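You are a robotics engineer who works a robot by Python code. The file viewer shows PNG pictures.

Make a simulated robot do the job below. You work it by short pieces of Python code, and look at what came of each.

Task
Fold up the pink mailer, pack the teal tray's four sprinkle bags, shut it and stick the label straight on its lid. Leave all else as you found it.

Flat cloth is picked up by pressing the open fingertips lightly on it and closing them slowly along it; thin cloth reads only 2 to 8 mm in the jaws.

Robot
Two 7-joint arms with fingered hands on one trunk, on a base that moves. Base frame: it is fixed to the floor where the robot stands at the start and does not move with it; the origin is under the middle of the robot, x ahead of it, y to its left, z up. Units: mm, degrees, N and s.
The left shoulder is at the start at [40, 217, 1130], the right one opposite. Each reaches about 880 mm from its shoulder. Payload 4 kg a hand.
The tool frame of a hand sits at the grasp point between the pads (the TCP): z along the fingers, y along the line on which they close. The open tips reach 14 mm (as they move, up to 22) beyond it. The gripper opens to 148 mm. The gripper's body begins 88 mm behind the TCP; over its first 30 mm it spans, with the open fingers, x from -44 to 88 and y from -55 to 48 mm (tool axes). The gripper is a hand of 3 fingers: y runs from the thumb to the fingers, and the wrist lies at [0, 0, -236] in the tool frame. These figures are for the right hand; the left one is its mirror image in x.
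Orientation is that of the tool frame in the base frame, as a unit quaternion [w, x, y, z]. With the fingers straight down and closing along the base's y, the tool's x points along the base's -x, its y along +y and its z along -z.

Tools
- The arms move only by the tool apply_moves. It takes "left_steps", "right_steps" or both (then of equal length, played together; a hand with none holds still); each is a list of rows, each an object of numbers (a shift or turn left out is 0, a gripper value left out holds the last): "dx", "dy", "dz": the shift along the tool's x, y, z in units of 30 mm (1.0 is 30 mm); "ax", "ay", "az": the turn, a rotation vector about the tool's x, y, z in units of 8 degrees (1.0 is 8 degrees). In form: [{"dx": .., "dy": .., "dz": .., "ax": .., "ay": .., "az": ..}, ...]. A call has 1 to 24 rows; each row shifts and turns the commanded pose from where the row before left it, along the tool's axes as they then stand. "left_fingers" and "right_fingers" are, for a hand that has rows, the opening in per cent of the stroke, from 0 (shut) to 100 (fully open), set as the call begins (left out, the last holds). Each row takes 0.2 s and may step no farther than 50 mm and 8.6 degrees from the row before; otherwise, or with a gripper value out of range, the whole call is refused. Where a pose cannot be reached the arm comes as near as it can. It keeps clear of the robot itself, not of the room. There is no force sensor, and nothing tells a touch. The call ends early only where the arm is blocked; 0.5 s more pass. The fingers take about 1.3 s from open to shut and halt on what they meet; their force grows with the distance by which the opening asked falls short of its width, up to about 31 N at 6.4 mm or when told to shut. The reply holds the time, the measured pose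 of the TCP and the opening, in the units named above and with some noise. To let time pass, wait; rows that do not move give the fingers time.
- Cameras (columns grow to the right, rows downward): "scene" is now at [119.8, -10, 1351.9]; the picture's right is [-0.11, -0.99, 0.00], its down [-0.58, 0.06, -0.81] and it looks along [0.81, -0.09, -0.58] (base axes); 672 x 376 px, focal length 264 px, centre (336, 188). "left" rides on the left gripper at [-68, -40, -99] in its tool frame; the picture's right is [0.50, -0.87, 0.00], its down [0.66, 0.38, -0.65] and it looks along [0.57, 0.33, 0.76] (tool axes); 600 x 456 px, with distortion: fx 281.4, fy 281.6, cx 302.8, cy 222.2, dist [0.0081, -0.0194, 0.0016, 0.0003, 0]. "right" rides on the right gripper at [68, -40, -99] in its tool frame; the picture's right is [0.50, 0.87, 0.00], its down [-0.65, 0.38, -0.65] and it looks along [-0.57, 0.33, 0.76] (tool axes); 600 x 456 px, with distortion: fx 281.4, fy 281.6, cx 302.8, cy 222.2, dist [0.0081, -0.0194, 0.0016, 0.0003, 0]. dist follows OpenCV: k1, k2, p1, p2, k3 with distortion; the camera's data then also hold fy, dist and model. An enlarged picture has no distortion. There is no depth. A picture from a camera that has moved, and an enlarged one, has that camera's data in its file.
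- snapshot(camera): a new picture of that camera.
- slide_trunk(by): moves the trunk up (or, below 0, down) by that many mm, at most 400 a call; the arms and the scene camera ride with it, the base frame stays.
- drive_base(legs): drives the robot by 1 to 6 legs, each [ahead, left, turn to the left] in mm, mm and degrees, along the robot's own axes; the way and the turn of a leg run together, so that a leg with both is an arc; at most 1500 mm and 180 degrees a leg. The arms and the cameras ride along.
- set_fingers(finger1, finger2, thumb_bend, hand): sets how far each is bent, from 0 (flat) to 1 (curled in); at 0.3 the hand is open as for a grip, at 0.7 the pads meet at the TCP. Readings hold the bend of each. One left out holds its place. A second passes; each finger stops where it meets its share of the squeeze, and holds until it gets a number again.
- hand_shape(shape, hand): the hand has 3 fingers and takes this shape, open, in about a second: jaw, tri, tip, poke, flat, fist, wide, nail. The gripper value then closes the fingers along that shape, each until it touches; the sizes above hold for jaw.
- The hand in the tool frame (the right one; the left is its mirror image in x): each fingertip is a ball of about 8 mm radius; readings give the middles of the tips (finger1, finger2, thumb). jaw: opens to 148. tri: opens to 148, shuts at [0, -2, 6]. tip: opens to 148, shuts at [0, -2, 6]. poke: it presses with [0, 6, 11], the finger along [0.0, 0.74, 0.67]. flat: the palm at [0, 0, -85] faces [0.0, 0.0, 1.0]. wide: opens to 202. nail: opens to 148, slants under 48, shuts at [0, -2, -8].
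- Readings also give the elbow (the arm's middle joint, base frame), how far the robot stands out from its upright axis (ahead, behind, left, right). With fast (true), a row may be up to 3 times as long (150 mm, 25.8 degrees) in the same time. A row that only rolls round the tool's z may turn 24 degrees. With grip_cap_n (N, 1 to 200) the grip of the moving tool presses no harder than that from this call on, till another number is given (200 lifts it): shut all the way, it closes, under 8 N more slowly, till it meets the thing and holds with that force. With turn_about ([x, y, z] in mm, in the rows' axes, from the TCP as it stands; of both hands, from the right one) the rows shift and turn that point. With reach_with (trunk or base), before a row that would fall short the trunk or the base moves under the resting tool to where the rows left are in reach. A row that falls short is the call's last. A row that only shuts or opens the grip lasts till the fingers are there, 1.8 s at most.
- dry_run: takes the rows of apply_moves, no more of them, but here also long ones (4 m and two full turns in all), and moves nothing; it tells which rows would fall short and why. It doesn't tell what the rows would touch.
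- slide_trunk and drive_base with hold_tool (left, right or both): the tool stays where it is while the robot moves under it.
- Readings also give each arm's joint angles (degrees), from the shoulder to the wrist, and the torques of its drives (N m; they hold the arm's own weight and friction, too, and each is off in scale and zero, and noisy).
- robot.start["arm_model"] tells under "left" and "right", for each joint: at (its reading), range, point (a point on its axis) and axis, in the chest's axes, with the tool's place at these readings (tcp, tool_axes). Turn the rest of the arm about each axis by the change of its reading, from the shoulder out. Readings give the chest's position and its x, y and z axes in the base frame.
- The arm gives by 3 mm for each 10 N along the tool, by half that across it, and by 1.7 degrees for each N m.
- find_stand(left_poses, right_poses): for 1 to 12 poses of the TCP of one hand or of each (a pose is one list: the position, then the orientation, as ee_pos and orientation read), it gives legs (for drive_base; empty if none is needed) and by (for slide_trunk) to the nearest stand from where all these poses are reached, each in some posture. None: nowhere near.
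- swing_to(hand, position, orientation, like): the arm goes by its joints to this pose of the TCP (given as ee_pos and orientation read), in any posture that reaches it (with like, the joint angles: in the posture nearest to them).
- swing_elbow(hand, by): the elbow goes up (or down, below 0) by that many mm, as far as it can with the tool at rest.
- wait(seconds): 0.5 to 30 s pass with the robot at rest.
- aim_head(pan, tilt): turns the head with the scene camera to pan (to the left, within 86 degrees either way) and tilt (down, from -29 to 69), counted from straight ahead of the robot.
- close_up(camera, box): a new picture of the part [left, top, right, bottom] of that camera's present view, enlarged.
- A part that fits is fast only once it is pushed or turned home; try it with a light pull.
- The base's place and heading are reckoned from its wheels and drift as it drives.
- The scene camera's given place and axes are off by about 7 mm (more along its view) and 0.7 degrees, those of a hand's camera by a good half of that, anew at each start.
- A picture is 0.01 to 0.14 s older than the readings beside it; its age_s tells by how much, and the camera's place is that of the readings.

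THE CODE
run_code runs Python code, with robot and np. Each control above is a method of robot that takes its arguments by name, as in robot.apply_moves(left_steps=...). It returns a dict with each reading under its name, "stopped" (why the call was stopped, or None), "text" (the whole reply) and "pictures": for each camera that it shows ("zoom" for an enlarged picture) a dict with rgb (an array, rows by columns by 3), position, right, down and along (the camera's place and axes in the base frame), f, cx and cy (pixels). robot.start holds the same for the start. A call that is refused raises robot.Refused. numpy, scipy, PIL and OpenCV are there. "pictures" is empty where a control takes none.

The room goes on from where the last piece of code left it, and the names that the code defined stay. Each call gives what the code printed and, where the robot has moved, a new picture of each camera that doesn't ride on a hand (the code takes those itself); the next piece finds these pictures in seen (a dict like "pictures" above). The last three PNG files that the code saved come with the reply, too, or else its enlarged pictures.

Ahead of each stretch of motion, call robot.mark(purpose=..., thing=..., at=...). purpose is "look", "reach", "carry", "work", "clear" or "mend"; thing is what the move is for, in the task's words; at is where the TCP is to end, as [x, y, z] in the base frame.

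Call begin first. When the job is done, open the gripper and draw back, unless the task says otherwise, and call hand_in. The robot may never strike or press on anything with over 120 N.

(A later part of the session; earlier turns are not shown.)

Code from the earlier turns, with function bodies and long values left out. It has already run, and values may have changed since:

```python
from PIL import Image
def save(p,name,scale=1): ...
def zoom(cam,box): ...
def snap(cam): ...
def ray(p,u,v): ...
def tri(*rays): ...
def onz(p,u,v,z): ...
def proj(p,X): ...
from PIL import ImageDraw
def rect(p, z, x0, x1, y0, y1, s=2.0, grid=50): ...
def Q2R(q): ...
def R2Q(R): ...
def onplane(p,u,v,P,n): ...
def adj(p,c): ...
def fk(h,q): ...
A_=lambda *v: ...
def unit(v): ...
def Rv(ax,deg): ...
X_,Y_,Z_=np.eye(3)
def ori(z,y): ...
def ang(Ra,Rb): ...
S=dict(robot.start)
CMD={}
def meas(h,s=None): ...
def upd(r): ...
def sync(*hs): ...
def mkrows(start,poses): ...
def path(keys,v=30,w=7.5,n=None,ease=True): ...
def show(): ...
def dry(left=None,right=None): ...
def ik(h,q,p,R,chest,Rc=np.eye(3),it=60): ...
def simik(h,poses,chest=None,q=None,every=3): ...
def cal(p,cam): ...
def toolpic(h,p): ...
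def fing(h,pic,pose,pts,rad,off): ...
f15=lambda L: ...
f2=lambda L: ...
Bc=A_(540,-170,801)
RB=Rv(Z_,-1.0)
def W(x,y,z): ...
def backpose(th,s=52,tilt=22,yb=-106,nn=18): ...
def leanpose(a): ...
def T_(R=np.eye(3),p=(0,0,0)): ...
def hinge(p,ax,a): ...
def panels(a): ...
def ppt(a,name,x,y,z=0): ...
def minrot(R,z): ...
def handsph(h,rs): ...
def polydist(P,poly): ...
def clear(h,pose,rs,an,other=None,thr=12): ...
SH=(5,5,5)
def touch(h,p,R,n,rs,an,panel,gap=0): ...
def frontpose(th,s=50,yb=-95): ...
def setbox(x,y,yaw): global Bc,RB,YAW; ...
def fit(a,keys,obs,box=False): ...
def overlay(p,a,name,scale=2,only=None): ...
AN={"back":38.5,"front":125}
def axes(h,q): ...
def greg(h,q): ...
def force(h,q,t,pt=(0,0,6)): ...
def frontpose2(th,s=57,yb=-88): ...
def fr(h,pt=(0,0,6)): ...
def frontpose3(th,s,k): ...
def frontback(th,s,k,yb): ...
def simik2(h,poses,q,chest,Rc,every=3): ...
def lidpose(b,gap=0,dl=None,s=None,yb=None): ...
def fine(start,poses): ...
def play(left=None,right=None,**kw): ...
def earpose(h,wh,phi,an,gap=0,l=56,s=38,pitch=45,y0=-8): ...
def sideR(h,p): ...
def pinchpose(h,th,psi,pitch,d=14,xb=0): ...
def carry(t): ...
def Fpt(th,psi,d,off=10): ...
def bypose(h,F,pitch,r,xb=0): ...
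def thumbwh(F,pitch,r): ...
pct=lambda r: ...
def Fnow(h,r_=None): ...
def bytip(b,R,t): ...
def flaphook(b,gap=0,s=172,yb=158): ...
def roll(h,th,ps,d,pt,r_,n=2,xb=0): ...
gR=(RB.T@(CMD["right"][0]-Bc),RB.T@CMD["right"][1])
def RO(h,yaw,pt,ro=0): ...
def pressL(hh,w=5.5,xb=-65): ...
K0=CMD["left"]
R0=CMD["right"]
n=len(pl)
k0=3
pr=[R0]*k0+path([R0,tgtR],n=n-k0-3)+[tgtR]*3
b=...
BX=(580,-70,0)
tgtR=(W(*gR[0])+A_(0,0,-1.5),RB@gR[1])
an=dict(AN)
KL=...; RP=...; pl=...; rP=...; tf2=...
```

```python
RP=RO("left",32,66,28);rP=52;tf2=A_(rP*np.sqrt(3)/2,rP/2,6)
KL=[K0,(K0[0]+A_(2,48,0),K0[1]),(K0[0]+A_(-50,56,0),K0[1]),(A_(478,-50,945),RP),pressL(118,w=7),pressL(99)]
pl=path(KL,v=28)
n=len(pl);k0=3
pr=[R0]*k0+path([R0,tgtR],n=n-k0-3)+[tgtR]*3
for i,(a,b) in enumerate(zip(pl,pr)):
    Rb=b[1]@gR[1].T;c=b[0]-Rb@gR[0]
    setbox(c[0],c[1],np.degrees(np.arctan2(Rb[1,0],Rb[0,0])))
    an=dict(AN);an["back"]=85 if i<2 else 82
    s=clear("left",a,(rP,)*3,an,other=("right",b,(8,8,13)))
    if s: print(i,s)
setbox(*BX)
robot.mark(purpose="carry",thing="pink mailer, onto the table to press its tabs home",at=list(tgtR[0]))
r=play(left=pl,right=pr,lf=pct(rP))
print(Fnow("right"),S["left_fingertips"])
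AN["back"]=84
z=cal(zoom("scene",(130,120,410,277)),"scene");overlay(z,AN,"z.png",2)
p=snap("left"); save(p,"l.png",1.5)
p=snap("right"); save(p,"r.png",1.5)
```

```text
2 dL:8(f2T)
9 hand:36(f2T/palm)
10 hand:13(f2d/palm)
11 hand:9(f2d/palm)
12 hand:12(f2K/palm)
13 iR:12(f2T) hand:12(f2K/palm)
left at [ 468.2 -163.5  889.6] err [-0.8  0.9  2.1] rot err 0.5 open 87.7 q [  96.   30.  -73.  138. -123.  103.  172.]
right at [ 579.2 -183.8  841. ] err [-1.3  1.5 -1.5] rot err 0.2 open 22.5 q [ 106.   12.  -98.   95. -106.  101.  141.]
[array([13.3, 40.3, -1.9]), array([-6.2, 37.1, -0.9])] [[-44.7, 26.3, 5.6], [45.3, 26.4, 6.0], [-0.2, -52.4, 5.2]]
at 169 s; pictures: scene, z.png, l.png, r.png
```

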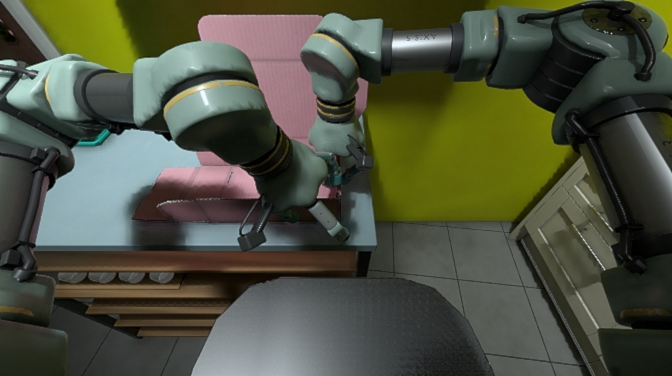

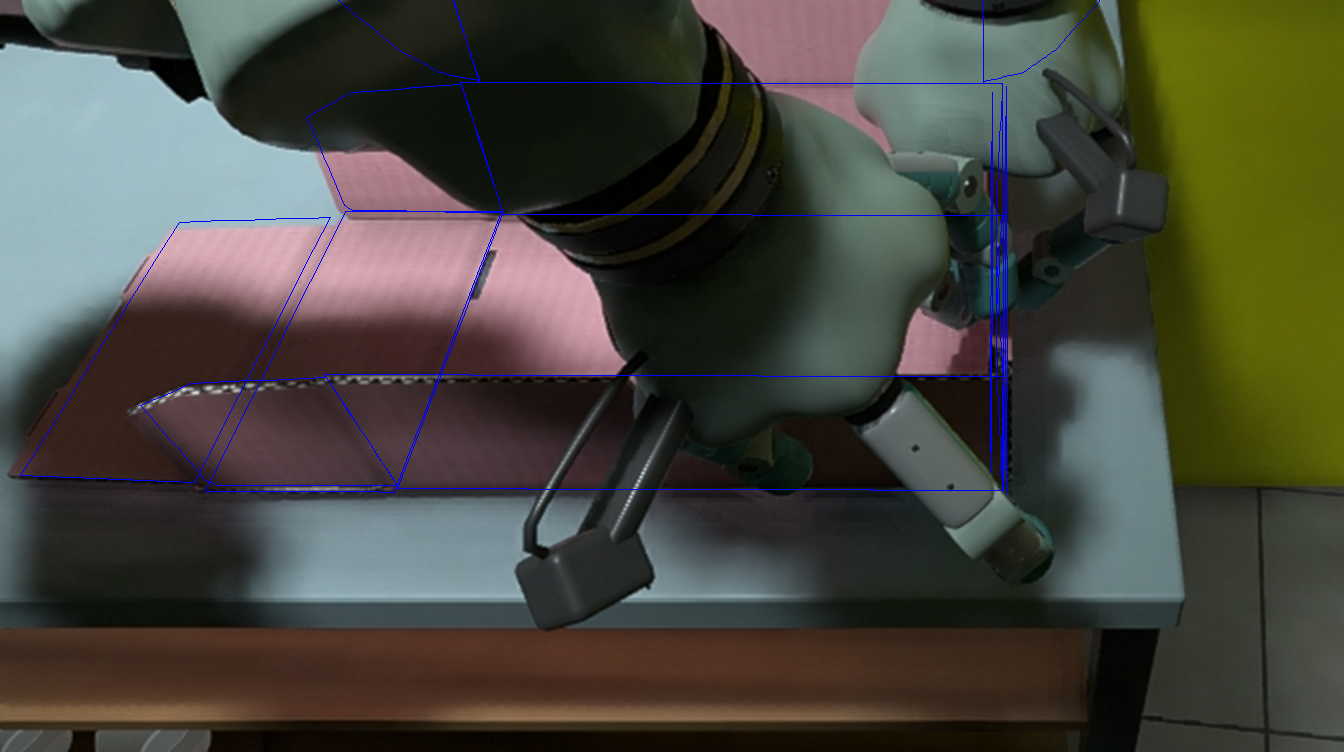

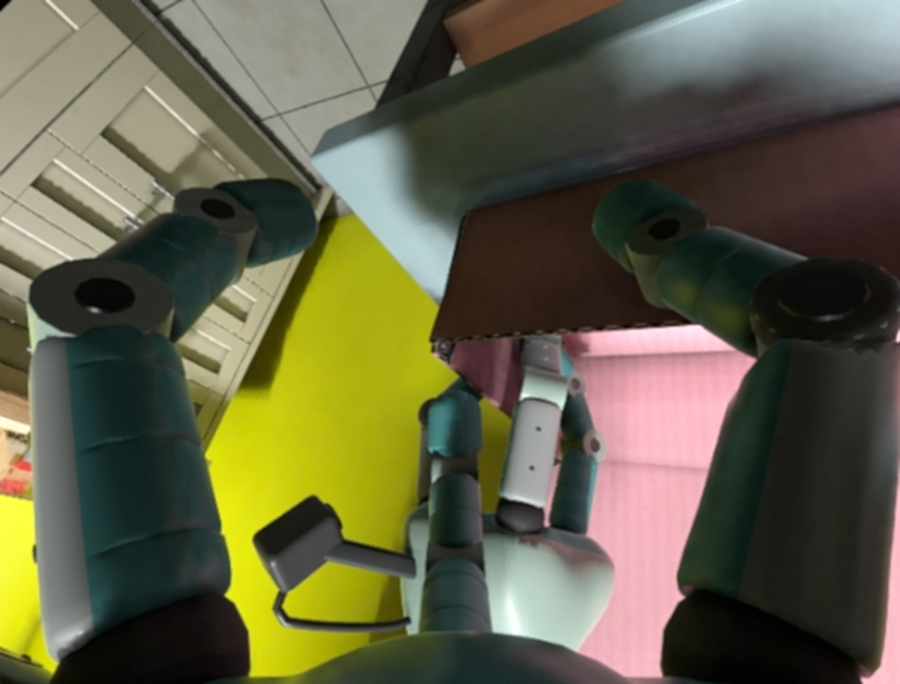

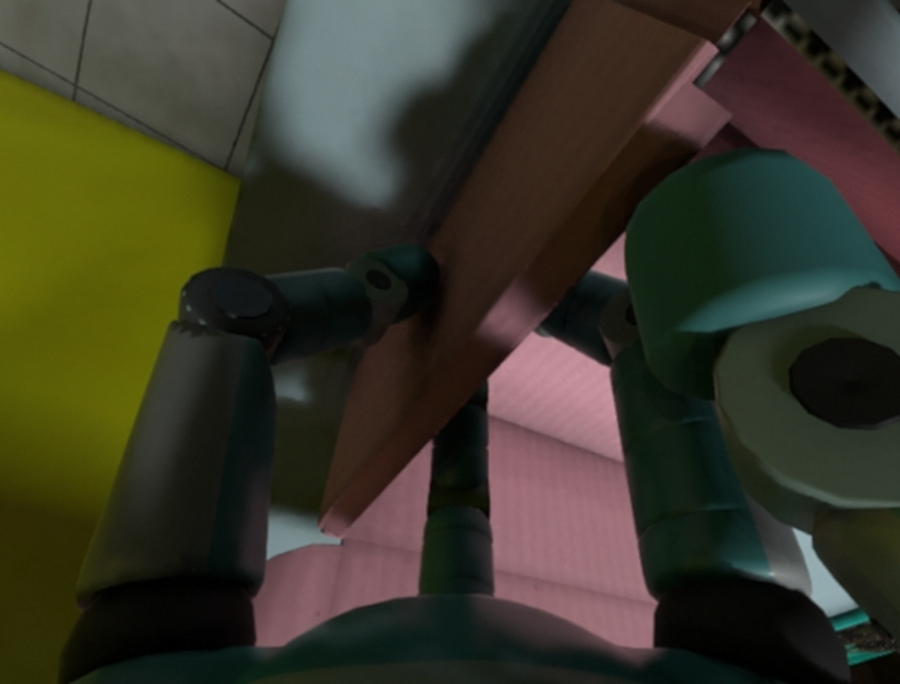

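```python
z=cal(zoom("scene",(305,160,365,210)),"scene")
P,R=meas("left");tp=P+R@np.array(S["left_fingertips"][1]);print(tp,RB.T@(tp-Bc))
im=Image.fromarray(np.clip((z["rgb"]/255.)**0.7*255,0,255).astype(np.uint8)).resize((z["rgb"].shape[1]*2,z["rgb"].shape[0]*2),Image.LANCZOS);d=ImageDraw.Draw(im)
u=(proj(z,tp)[0]+.5)*2;d.ellipse([u[0]-4,u[1]-4,u[0]+4,u[1]+4],fill="red")
for w in (-5,0,5,10):
    a=(proj(z,W(-77,-121.5+w,76))[0]+.5)*2;b=(proj(z,W(-65,-121.5+w,76))[0]+.5)*2;d.line([*a,*b],fill="yellow");d.text(tuple(a),str(w),fill="yellow")
im.save("z.png")
p=zoom("left",(260,200,360,300)); p["rgb"]=np.clip((p["rgb"]/255.)**0.6*255,0,255).astype(np.uint8);save(p,"l.png",1.5)
```

```text
[ 514.5 -185.4  902.2] [ -65.5 -115.4  101.2]
at 169 s; pictures: z.png, l.png
```

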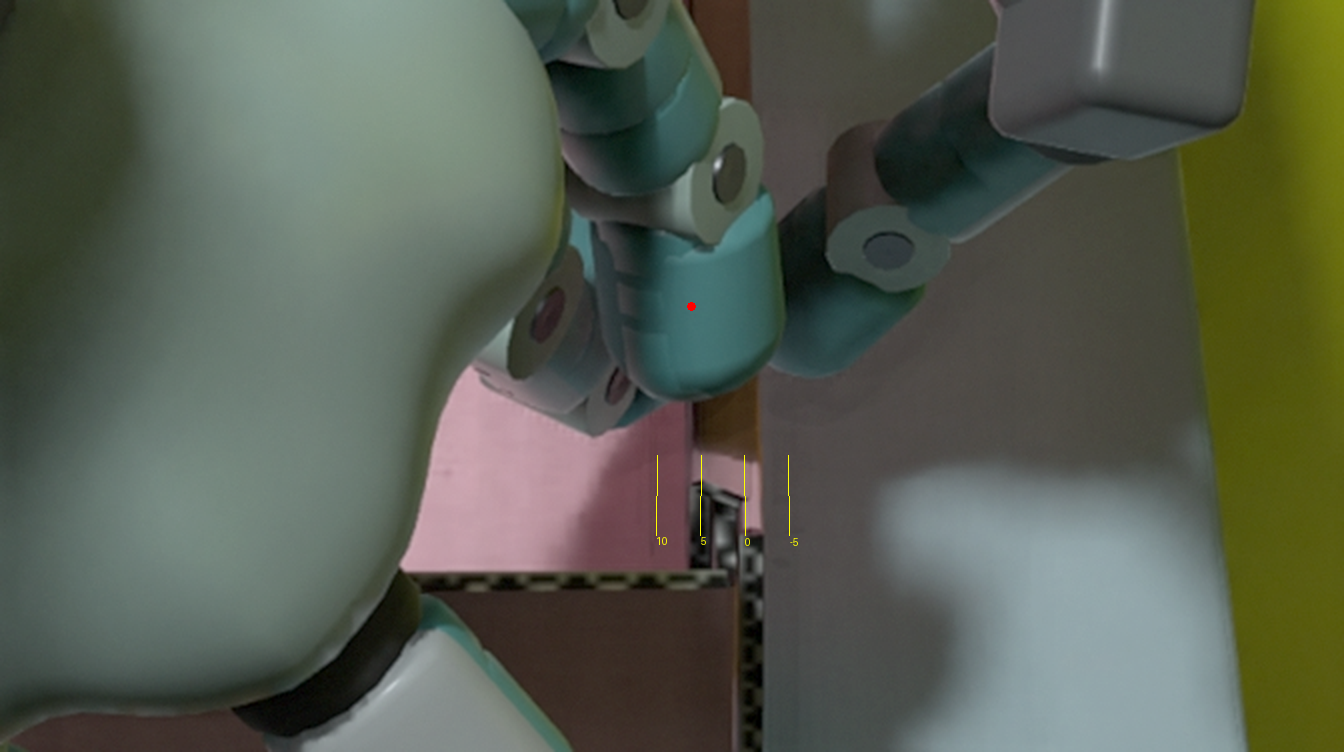

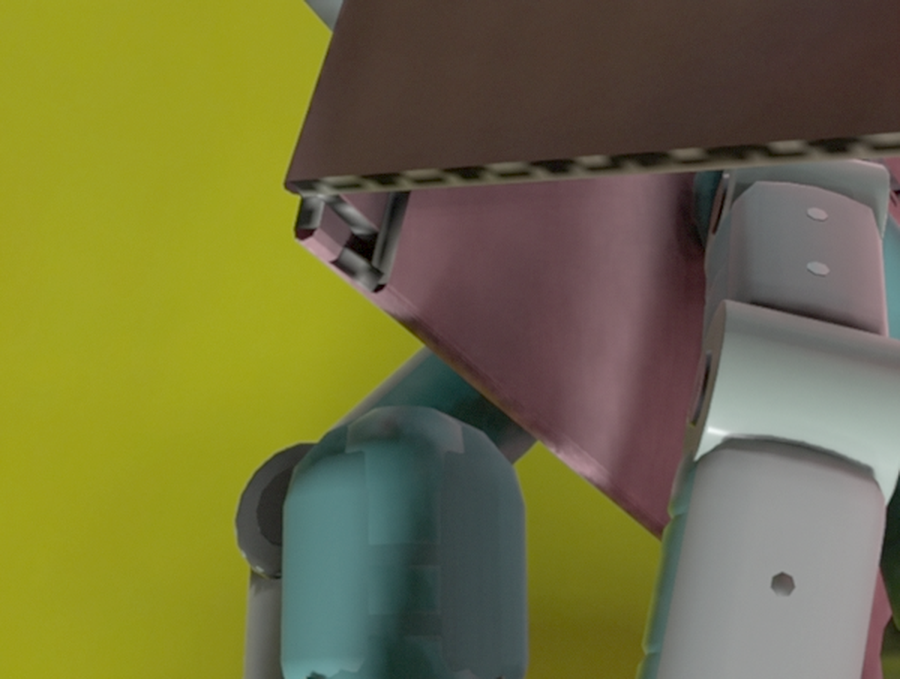

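```python
robot.mark(purpose="work",thing="pink mailer's right inner wall, press tabs home",at=list(pressL(76,w=4.5)[0]))
def rep(h,k=1):
    P,R=meas(h);t=np.array(S[h+"_fingertips"][k]);print(RB.T@(P+R@t-Bc),t,"F",fr(h,t),"err",P-CMD[h][0])
r=play(left=[pressL(90,w=4.7),pressL(83,w=4.5),pressL(78,w=4.5)],quiet=True);rep("left");print(Fnow("right"),fr("right"))
z=cal(zoom("scene",(305,160,365,210)),"scene");z["rgb"]=np.clip((z["rgb"]/255.)**0.7*255,0,255).astype(np.uint8);save(z,"z.png",2)
p=zoom("left",(260,200,360,300)); p["rgb"]=np.clip((p["rgb"]/255.)**0.6*255,0,255).astype(np.uint8);save(p,"l.png",1.5)
```

```text
[ -66.2 -116.6   86.8] [45.8 29.   4.9] F [  2.4  -1.9 -10.4] err [-1.5  2.5  5.4]
[array([12.9, 39.1, -3.2]), array([-6.9, 35.9, -3. ])] [-2.7  2.8  7.6]
at 170 s; pictures: scene, z.png, l.png
```

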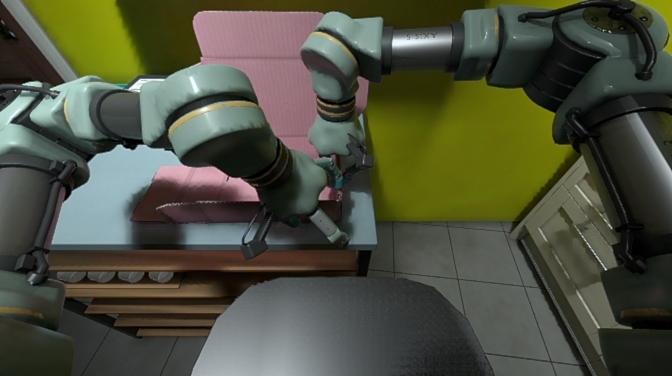

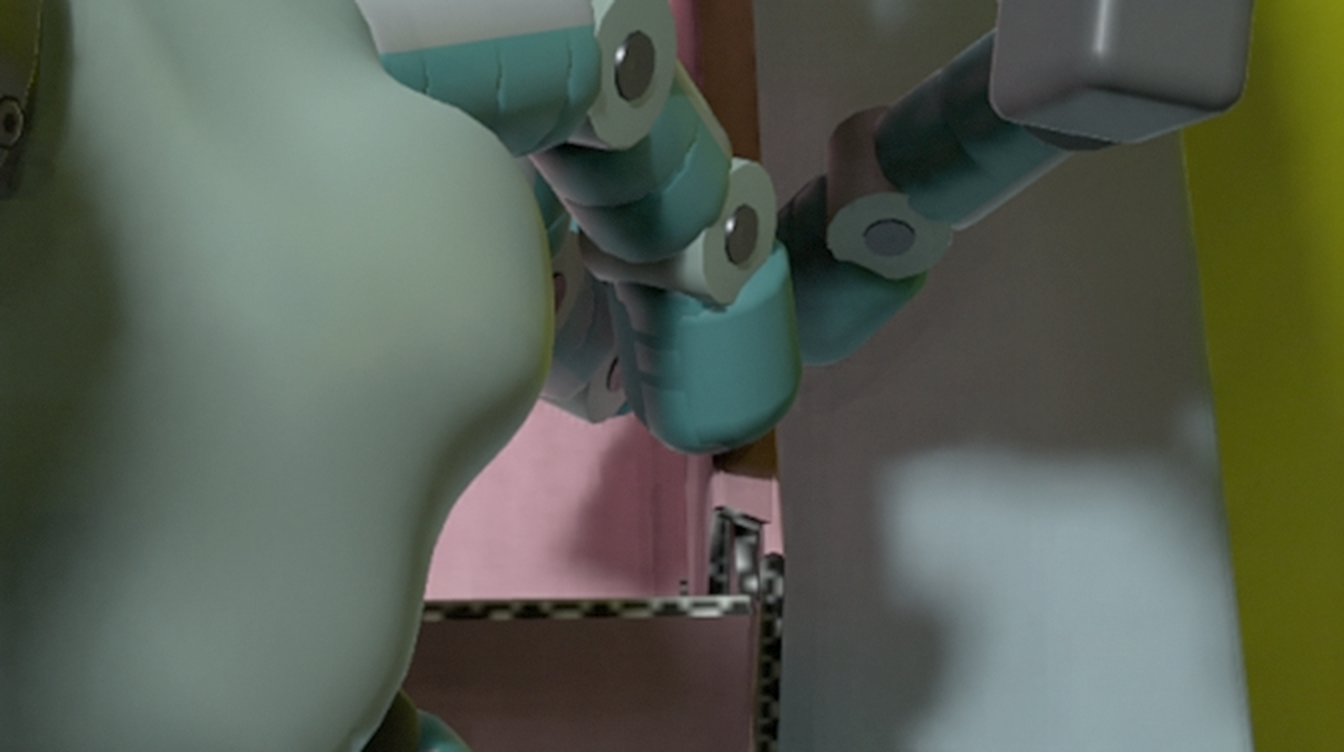

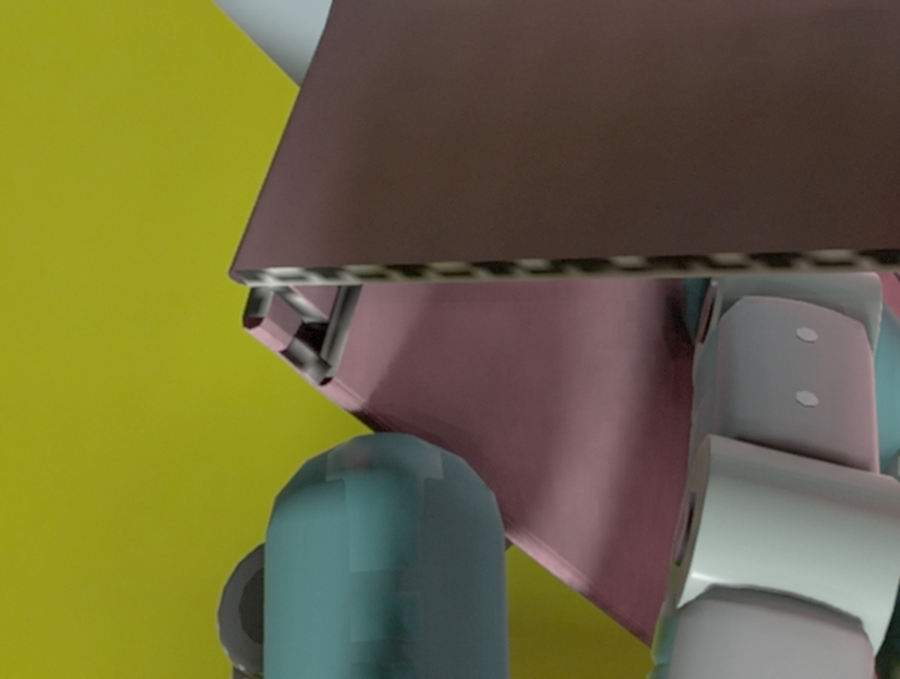

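```python
R1=(CMD["right"][0]+A_(0,0,-3.5),CMD["right"][1])
r=play(left=[pressL(73,w=4.5),pressL(67,w=4.2)],right=[R1,R1],quiet=True);rep("left");print(Fnow("right"),fr("right"))
def look1():
    z=cal(zoom("scene",(305,160,365,210)),"scene");z["rgb"]=np.clip((z["rgb"]/255.)**0.7*255,0,255).astype(np.uint8);save(z,"z.png",1.5)
    p=zoom("left",(260,200,360,300)); p["rgb"]=np.clip((p["rgb"]/255.)**0.6*255,0,255).astype(np.uint8);save(p,"l.png",1.5)
look1()
```

```text
[ -64.3 -120.5   86.5] [47.7 31.   5.5] F [  6.5  -3.5 -25.4] err [-1.1  0.6 13.6]
[array([11.8, 38.1, -2.4]), array([-8. , 34.8, -2.2])] [-5.7  3.5  2.1]
at 171 s; pictures: scene, z.png, l.png
```

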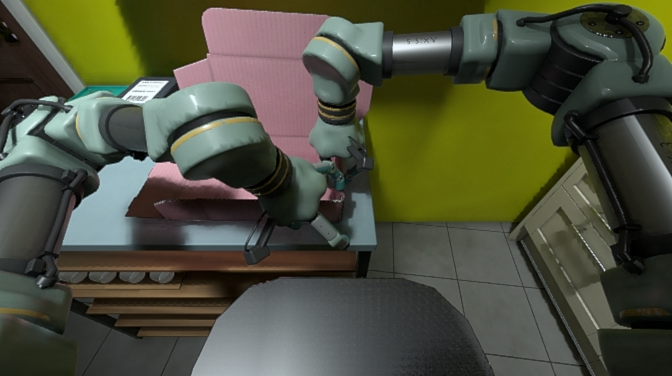

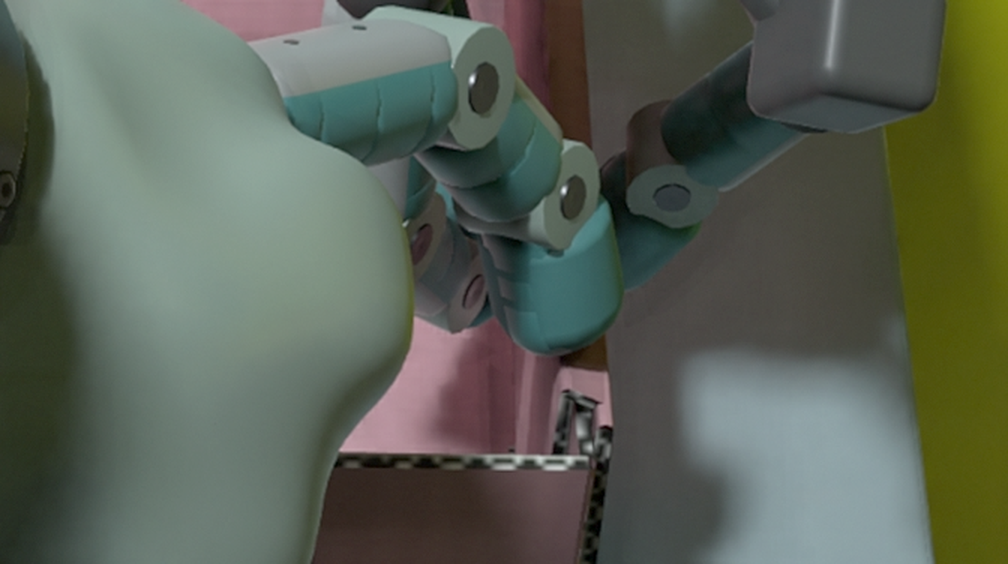

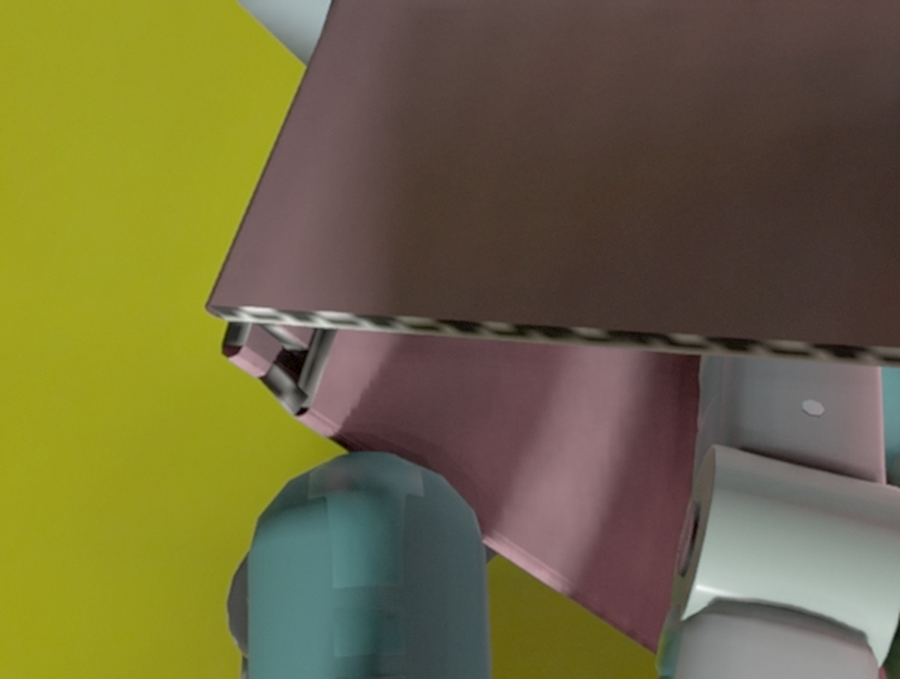

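```python
r=play(left=[pressL(67,w=8.5)],quiet=True);rep("left")
r=play(right=[R1,R1,R1],rf=0,grip_cap_n=8,quiet=True);rep("left");print(Fnow("right"),fr("right"),S["right_opening"])
look1()
```

```text
[ -64.9 -117.1   84.9] [46.2 31.2  6.5] F [  5.8  -0.8 -27.9] err [-0.2  0.6 12.6]
[ -64.  -113.4   84.5] [47.2 27.6  5.2] F [  3.7   2.7 -27.7] err [ 0.2  0.6 12.2]
[array([15.2, 36.8, -3. ]), array([-5.7, 35.1, -2.1])] [-4.5 -0.8  1.9] 18.4
at 173 s; pictures: scene, z.png, l.png
```

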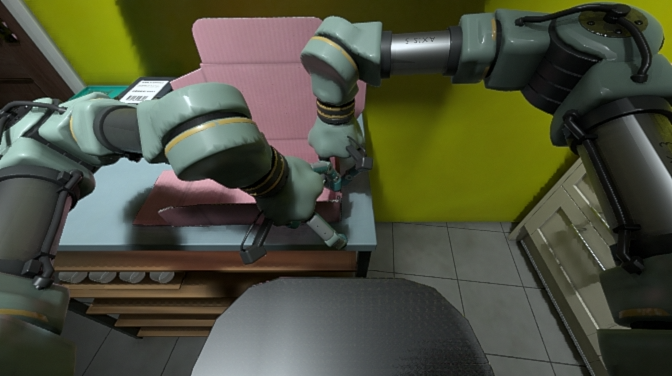

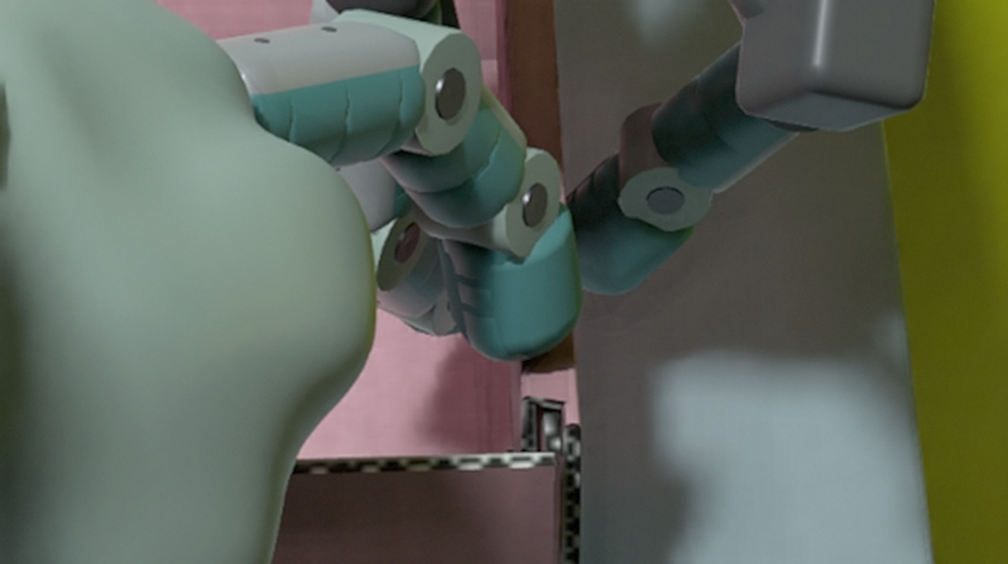

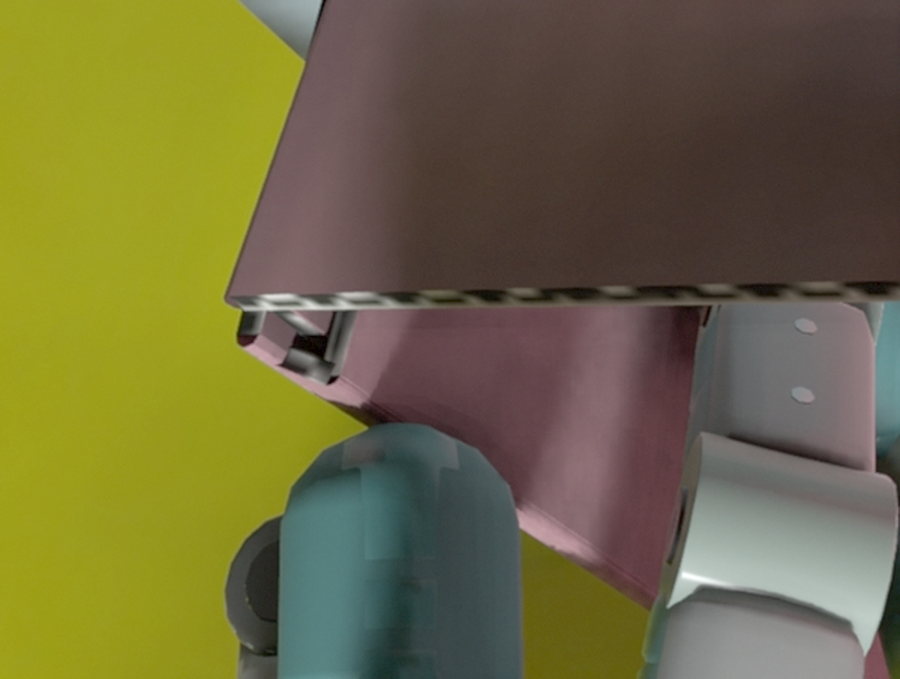

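```python
r=play(left=[pressL(61,w=7.5)],quiet=True);rep("left");print(Fnow("right"),fr("right"),S["right_opening"])
look1()
```

```text
[ -64.2 -111.7   83.3] [47.3 26.5  4.5] F [  5.5   0.1 -38.1] err [ 0.4  1.7 15.7]
[array([15.2, 36.8, -3.2]), array([-5.7, 35.1, -2.3])] [-4.8  0.2  2.1] 18.0
at 174 s; pictures: scene, z.png, l.png
```

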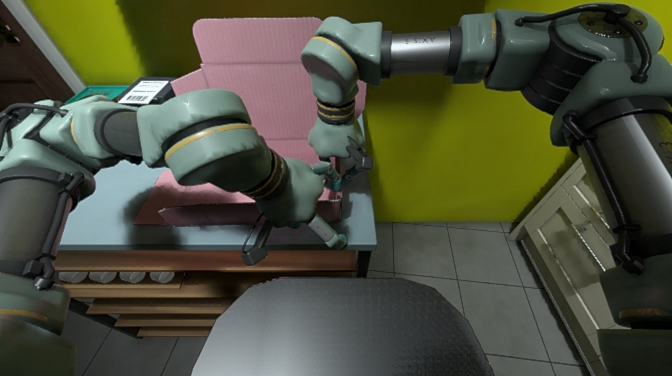

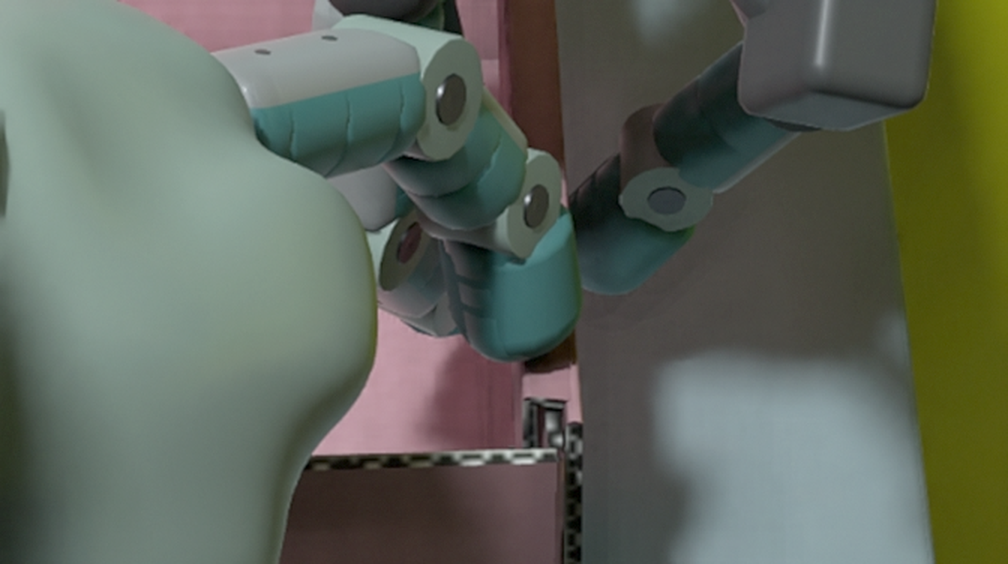

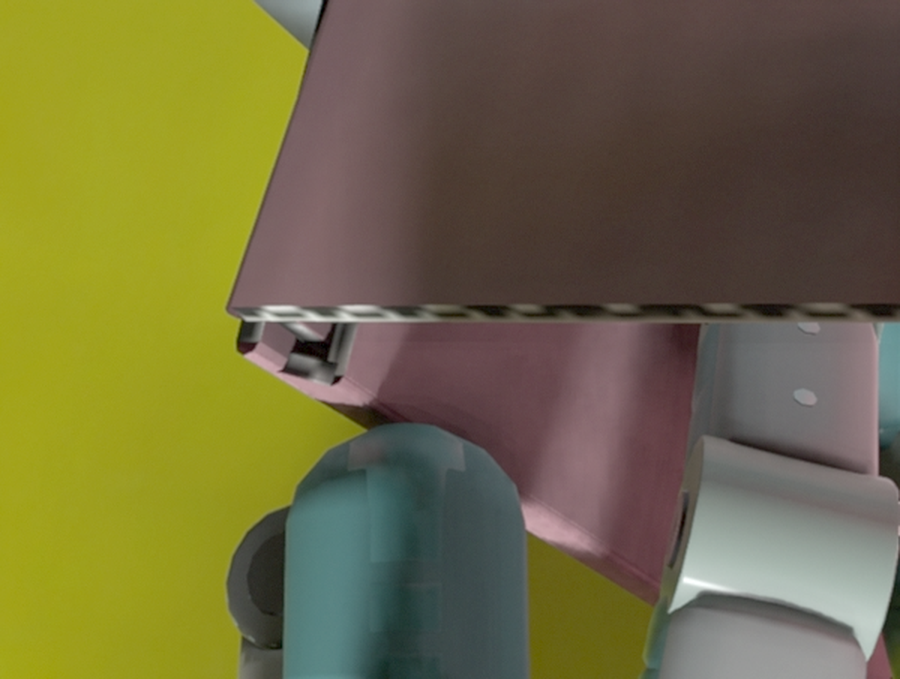

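```python
robot.mark(purpose="clear",thing="pink mailer's right wall",at=list(pressL(112,w=14)[0]))
r=play(left=[pressL(80,w=7),pressL(100,w=9),pressL(112,w=16)],quiet=True);rep("left");print(Fnow("right"),fr("right"),S["right_opening"])
z=cal(zoom("scene",(305,160,365,210)),"scene");z["rgb"]=np.clip((z["rgb"]/255.)**0.7*255,0,255).astype(np.uint8);save(z,"z.png",1.5)
p=zoom("left",(230,170,370,310)); p["rgb"]=np.clip((p["rgb"]/255.)**0.6*255,0,255).astype(np.uint8);save(p,"l.png",1.5)
```

```text
[ -66.4 -102.8  110.6] [44.4 24.2  6.1] F [-0.5  0.9  0.3] err [-0.8  1.1 -0.5]
[array([14.2, 36.4, -3.3]), array([-6.2, 35.1, -2.6])] [-0.5  0.8 -2. ] 18.0
at 175 s; pictures: scene, z.png, l.png
```

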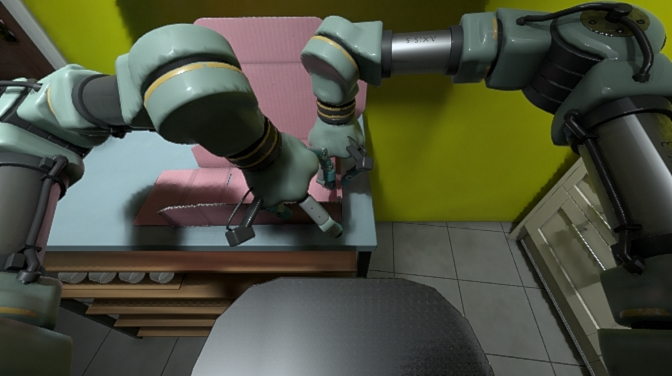

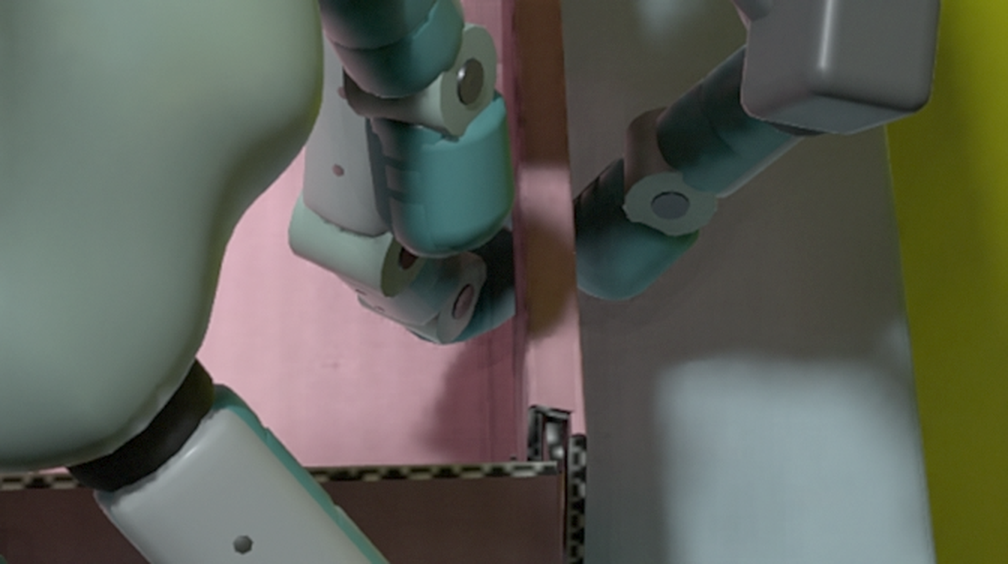

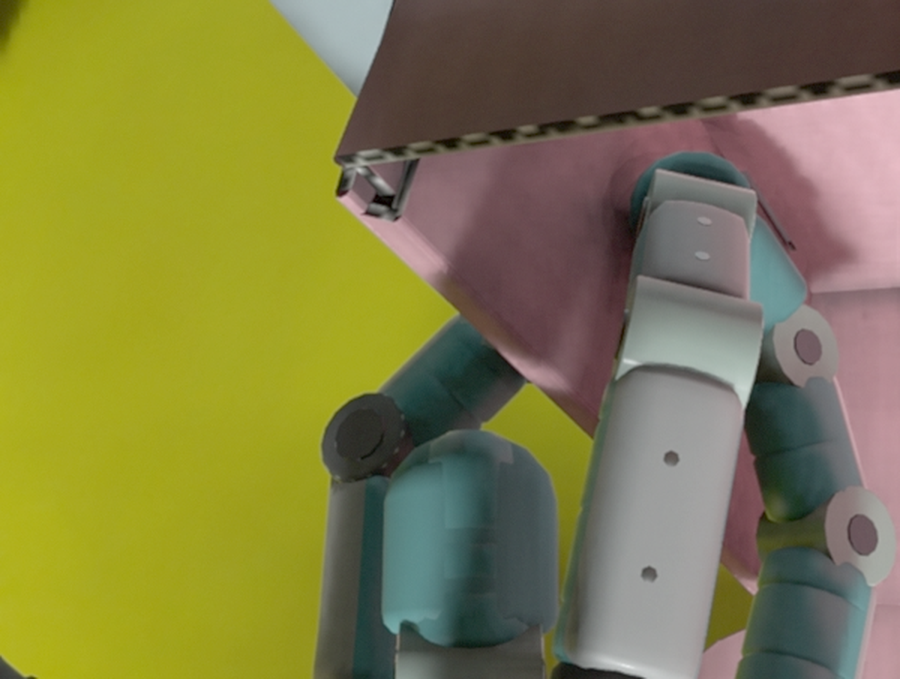

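```python
p=zoom("left",(325,185,385,245)); p["rgb"]=np.clip((p["rgb"]/255.)**0.6*255,0,255).astype(np.uint8);save(p,"l.png",1.5)
```

```text
at 175 s; pictures: l.png
```

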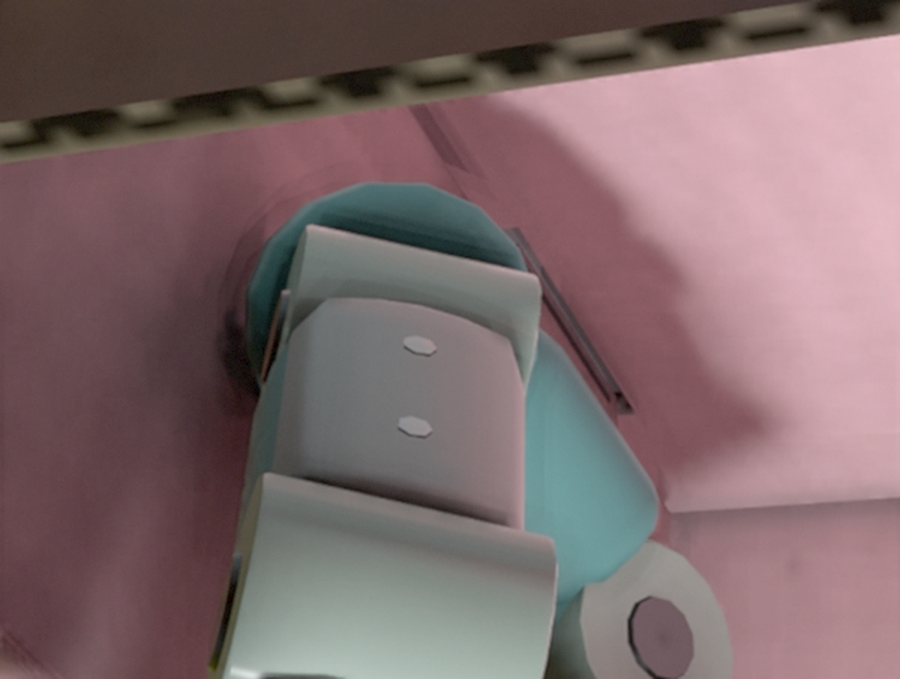

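```python
robot.mark(purpose="work",thing="pink mailer's right inner wall, check that the tabs hold",at=list(CMD["right"][0]))
R2=(CMD["right"][0]+A_(0,0,1),CMD["right"][1])
r=play(right=[R2,R2],rf=pct(26),quiet=True);print(Fnow("right"),S["right_opening"],S["right_fingertips"])
z=cal(zoom("scene",(305,160,365,210)),"scene");z["rgb"]=np.clip((z["rgb"]/255.)**0.7*255,0,255).astype(np.uint8);save(z,"z.png",1.5)
p=zoom("left",(250,170,390,280)); p["rgb"]=np.clip((p["rgb"]/255.)**0.6*255,0,255).astype(np.uint8);save(p,"l.png",1.5)
```

```text
[array([18.7, 34.4, -2.2]), array([-17.9,  33.2,  -2.4])] 34.0 [[18.1, 10.5, 3.9], [-17.6, 12.5, 4.5], [0.0, -25.1, 5.4]]
at 176 s; pictures: scene, z.png, l.png
```

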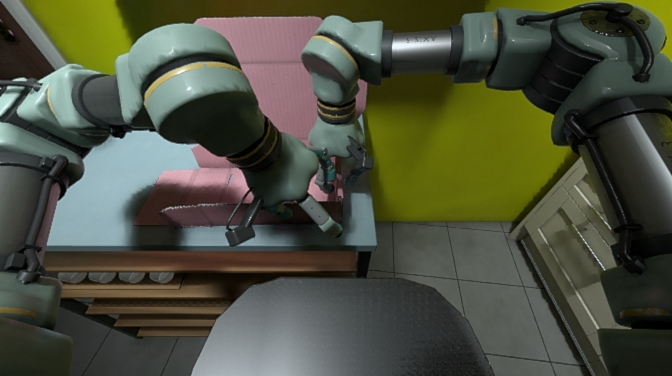

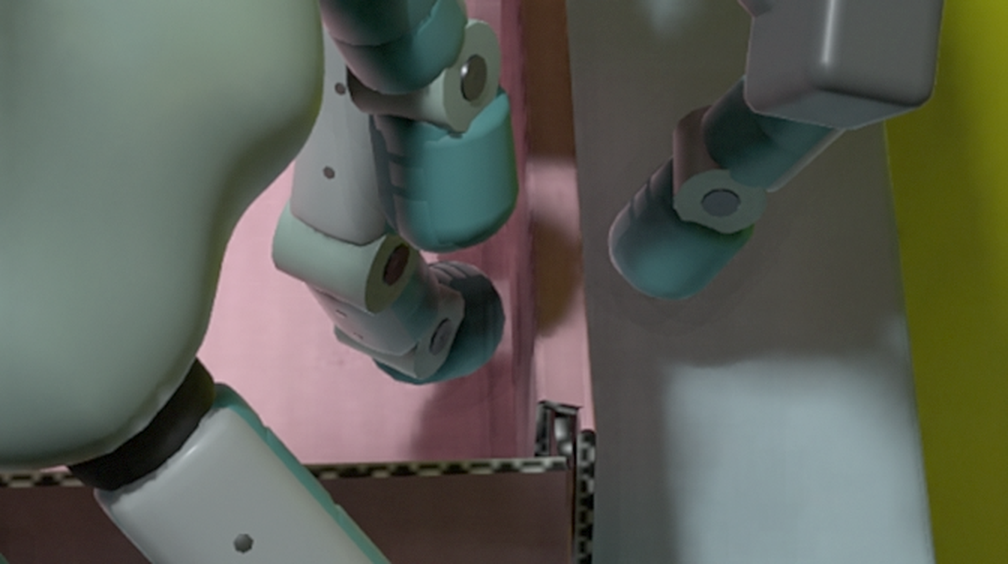

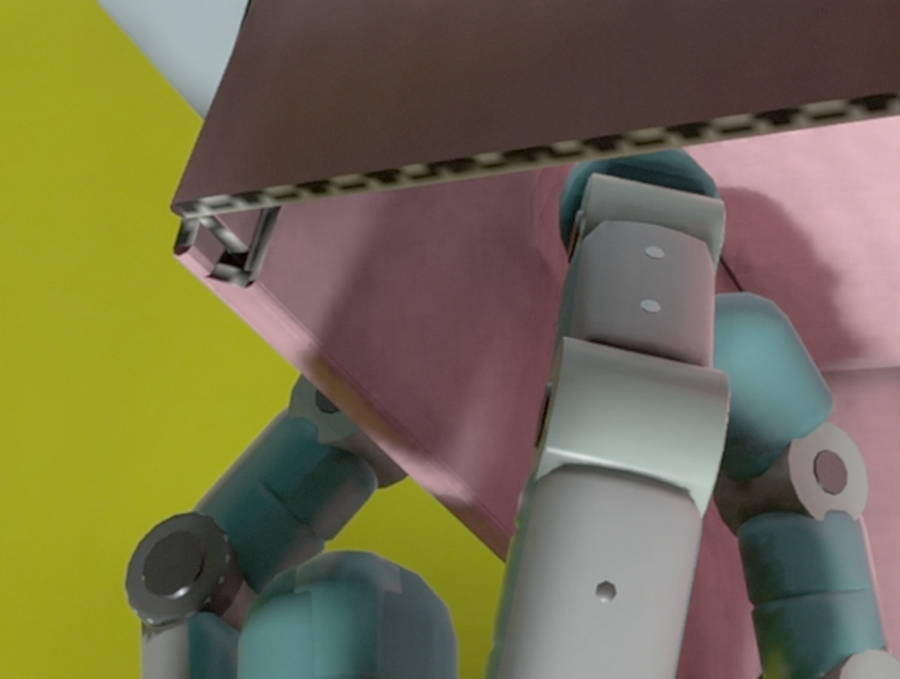

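```python
z=cal(zoom("scene",(120,130,400,287)),"scene")
AN.update(front=87,back=85)
setbox(578,-70.5,0.3)
overlay(z,AN,"z.png",2)
fe=[earpose("left","fe",ph,AN,gap=g) for ph,g in ((0,14),(0,0),(20,0),(40,0),(60,0),(80,0),(100,0),(120,0),(135,0),(148,0))]
for po,a in fe: print(a["feL"],RB.T@(po[0]-Bc),clear("left",po,SH,a,other=("right",CMD["right"],(8,8,13)),thr=8))
```

```text
0 [-130.9  180.2   39.6] 
0 [-115.2  180.2   40.4] feL:0(f2m)
20 [-88.8 186.4  41.8] feL:0(f2m)
40 [-62.6 181.4  43.2] feL:0(f2m)
60 [-42.  167.8  44.3] feL:0(f2d)
80 [-28.9 149.1  44.9] feL:0(f2T)
100 [-23.1 129.   45.2] feL:-0(f1T)
120 [-23.9 109.7  45.1] feL:0(f1T)
135 [-28.5  96.2  44.9] feL:-0(f1d)
148 [-34.   86.7  44.6] feL:0(f1d)
at 176 s; pictures: z.png
```

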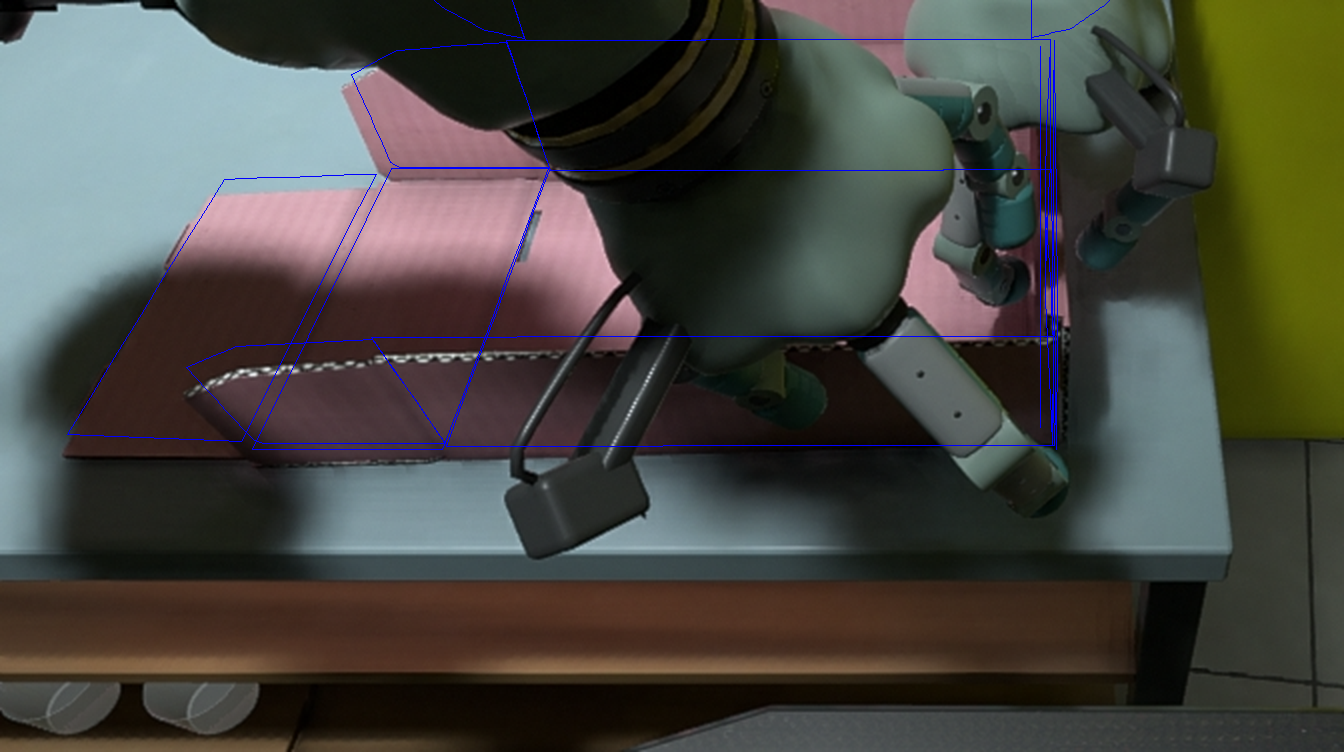

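```python
setbox(573,-72.5,2.2)
E0=earpose("left","fe",0,AN,gap=18)[0]
K0=CMD["left"]
KL=[K0,(A_(458,-70,915),K0[1]),(A_(440,60,885),E0[1]),E0]
pl=path(KL,v=34)
for i,a in enumerate(pl):
    s=clear("left",a,(52,52,52) if i<2 else (30,30,30) if i<4 else SH,AN,other=("right",CMD["right"],(8,8,13)),thr=16)
    if s: print(i,s)
R2=CMD["right"];R3=(R2[0]+A_(0,0,-4),R2[1])
pr=[R2]*(len(pl)-2)+[R3]*2
dry(pl,pr)
robot.mark(purpose="reach",thing="pink mailer's left front ear",at=list(E0[0]))
r=play(left=pl,right=pr,lf=0,rf=0,grip_cap_n=20)
print(Fnow("right"),fr("right"))
z=cal(zoom("scene",(120,130,400,287)),"scene");overlay(z,AN,"z.png",2)
p=snap("left"); save(p,"l.png",1.5)
```

```text
0 front:12(thT) hand:15(f2m/palm)
1 hand:33(f2d/palm)
every row is in reach
left fingertips at the last pose, as now bent (base frame): [[388.0, 73.0, 855.0], [476.0, 90.0, 856.0], [422.0, 136.0, 801.0]]
right fingertips at the last pose, as now bent (base frame): [[560.0, -174.0, 832.0], [596.0, -174.0, 832.0], [578.0, -211.0, 831.0]]
left at [428.1 104.  842.3] err [-2.7  1.6  1.9] rot err 0.4 open 9.1 q [ 48.  98. -51. 129. -68.  66. 101.]
right at [ 577.  -184.5  837.3] err [-3.5  0.8  1.3] rot err 0.3 open 11.1 q [ 105.   12.  -98.   95. -106.  100.  141.]
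[array([13.8, 32. , -1. ]), array([-5. , 31.8, -0.7])] [-0.4  1.7 -1.8]
at 179 s; pictures: scene, z.png, l.png
```

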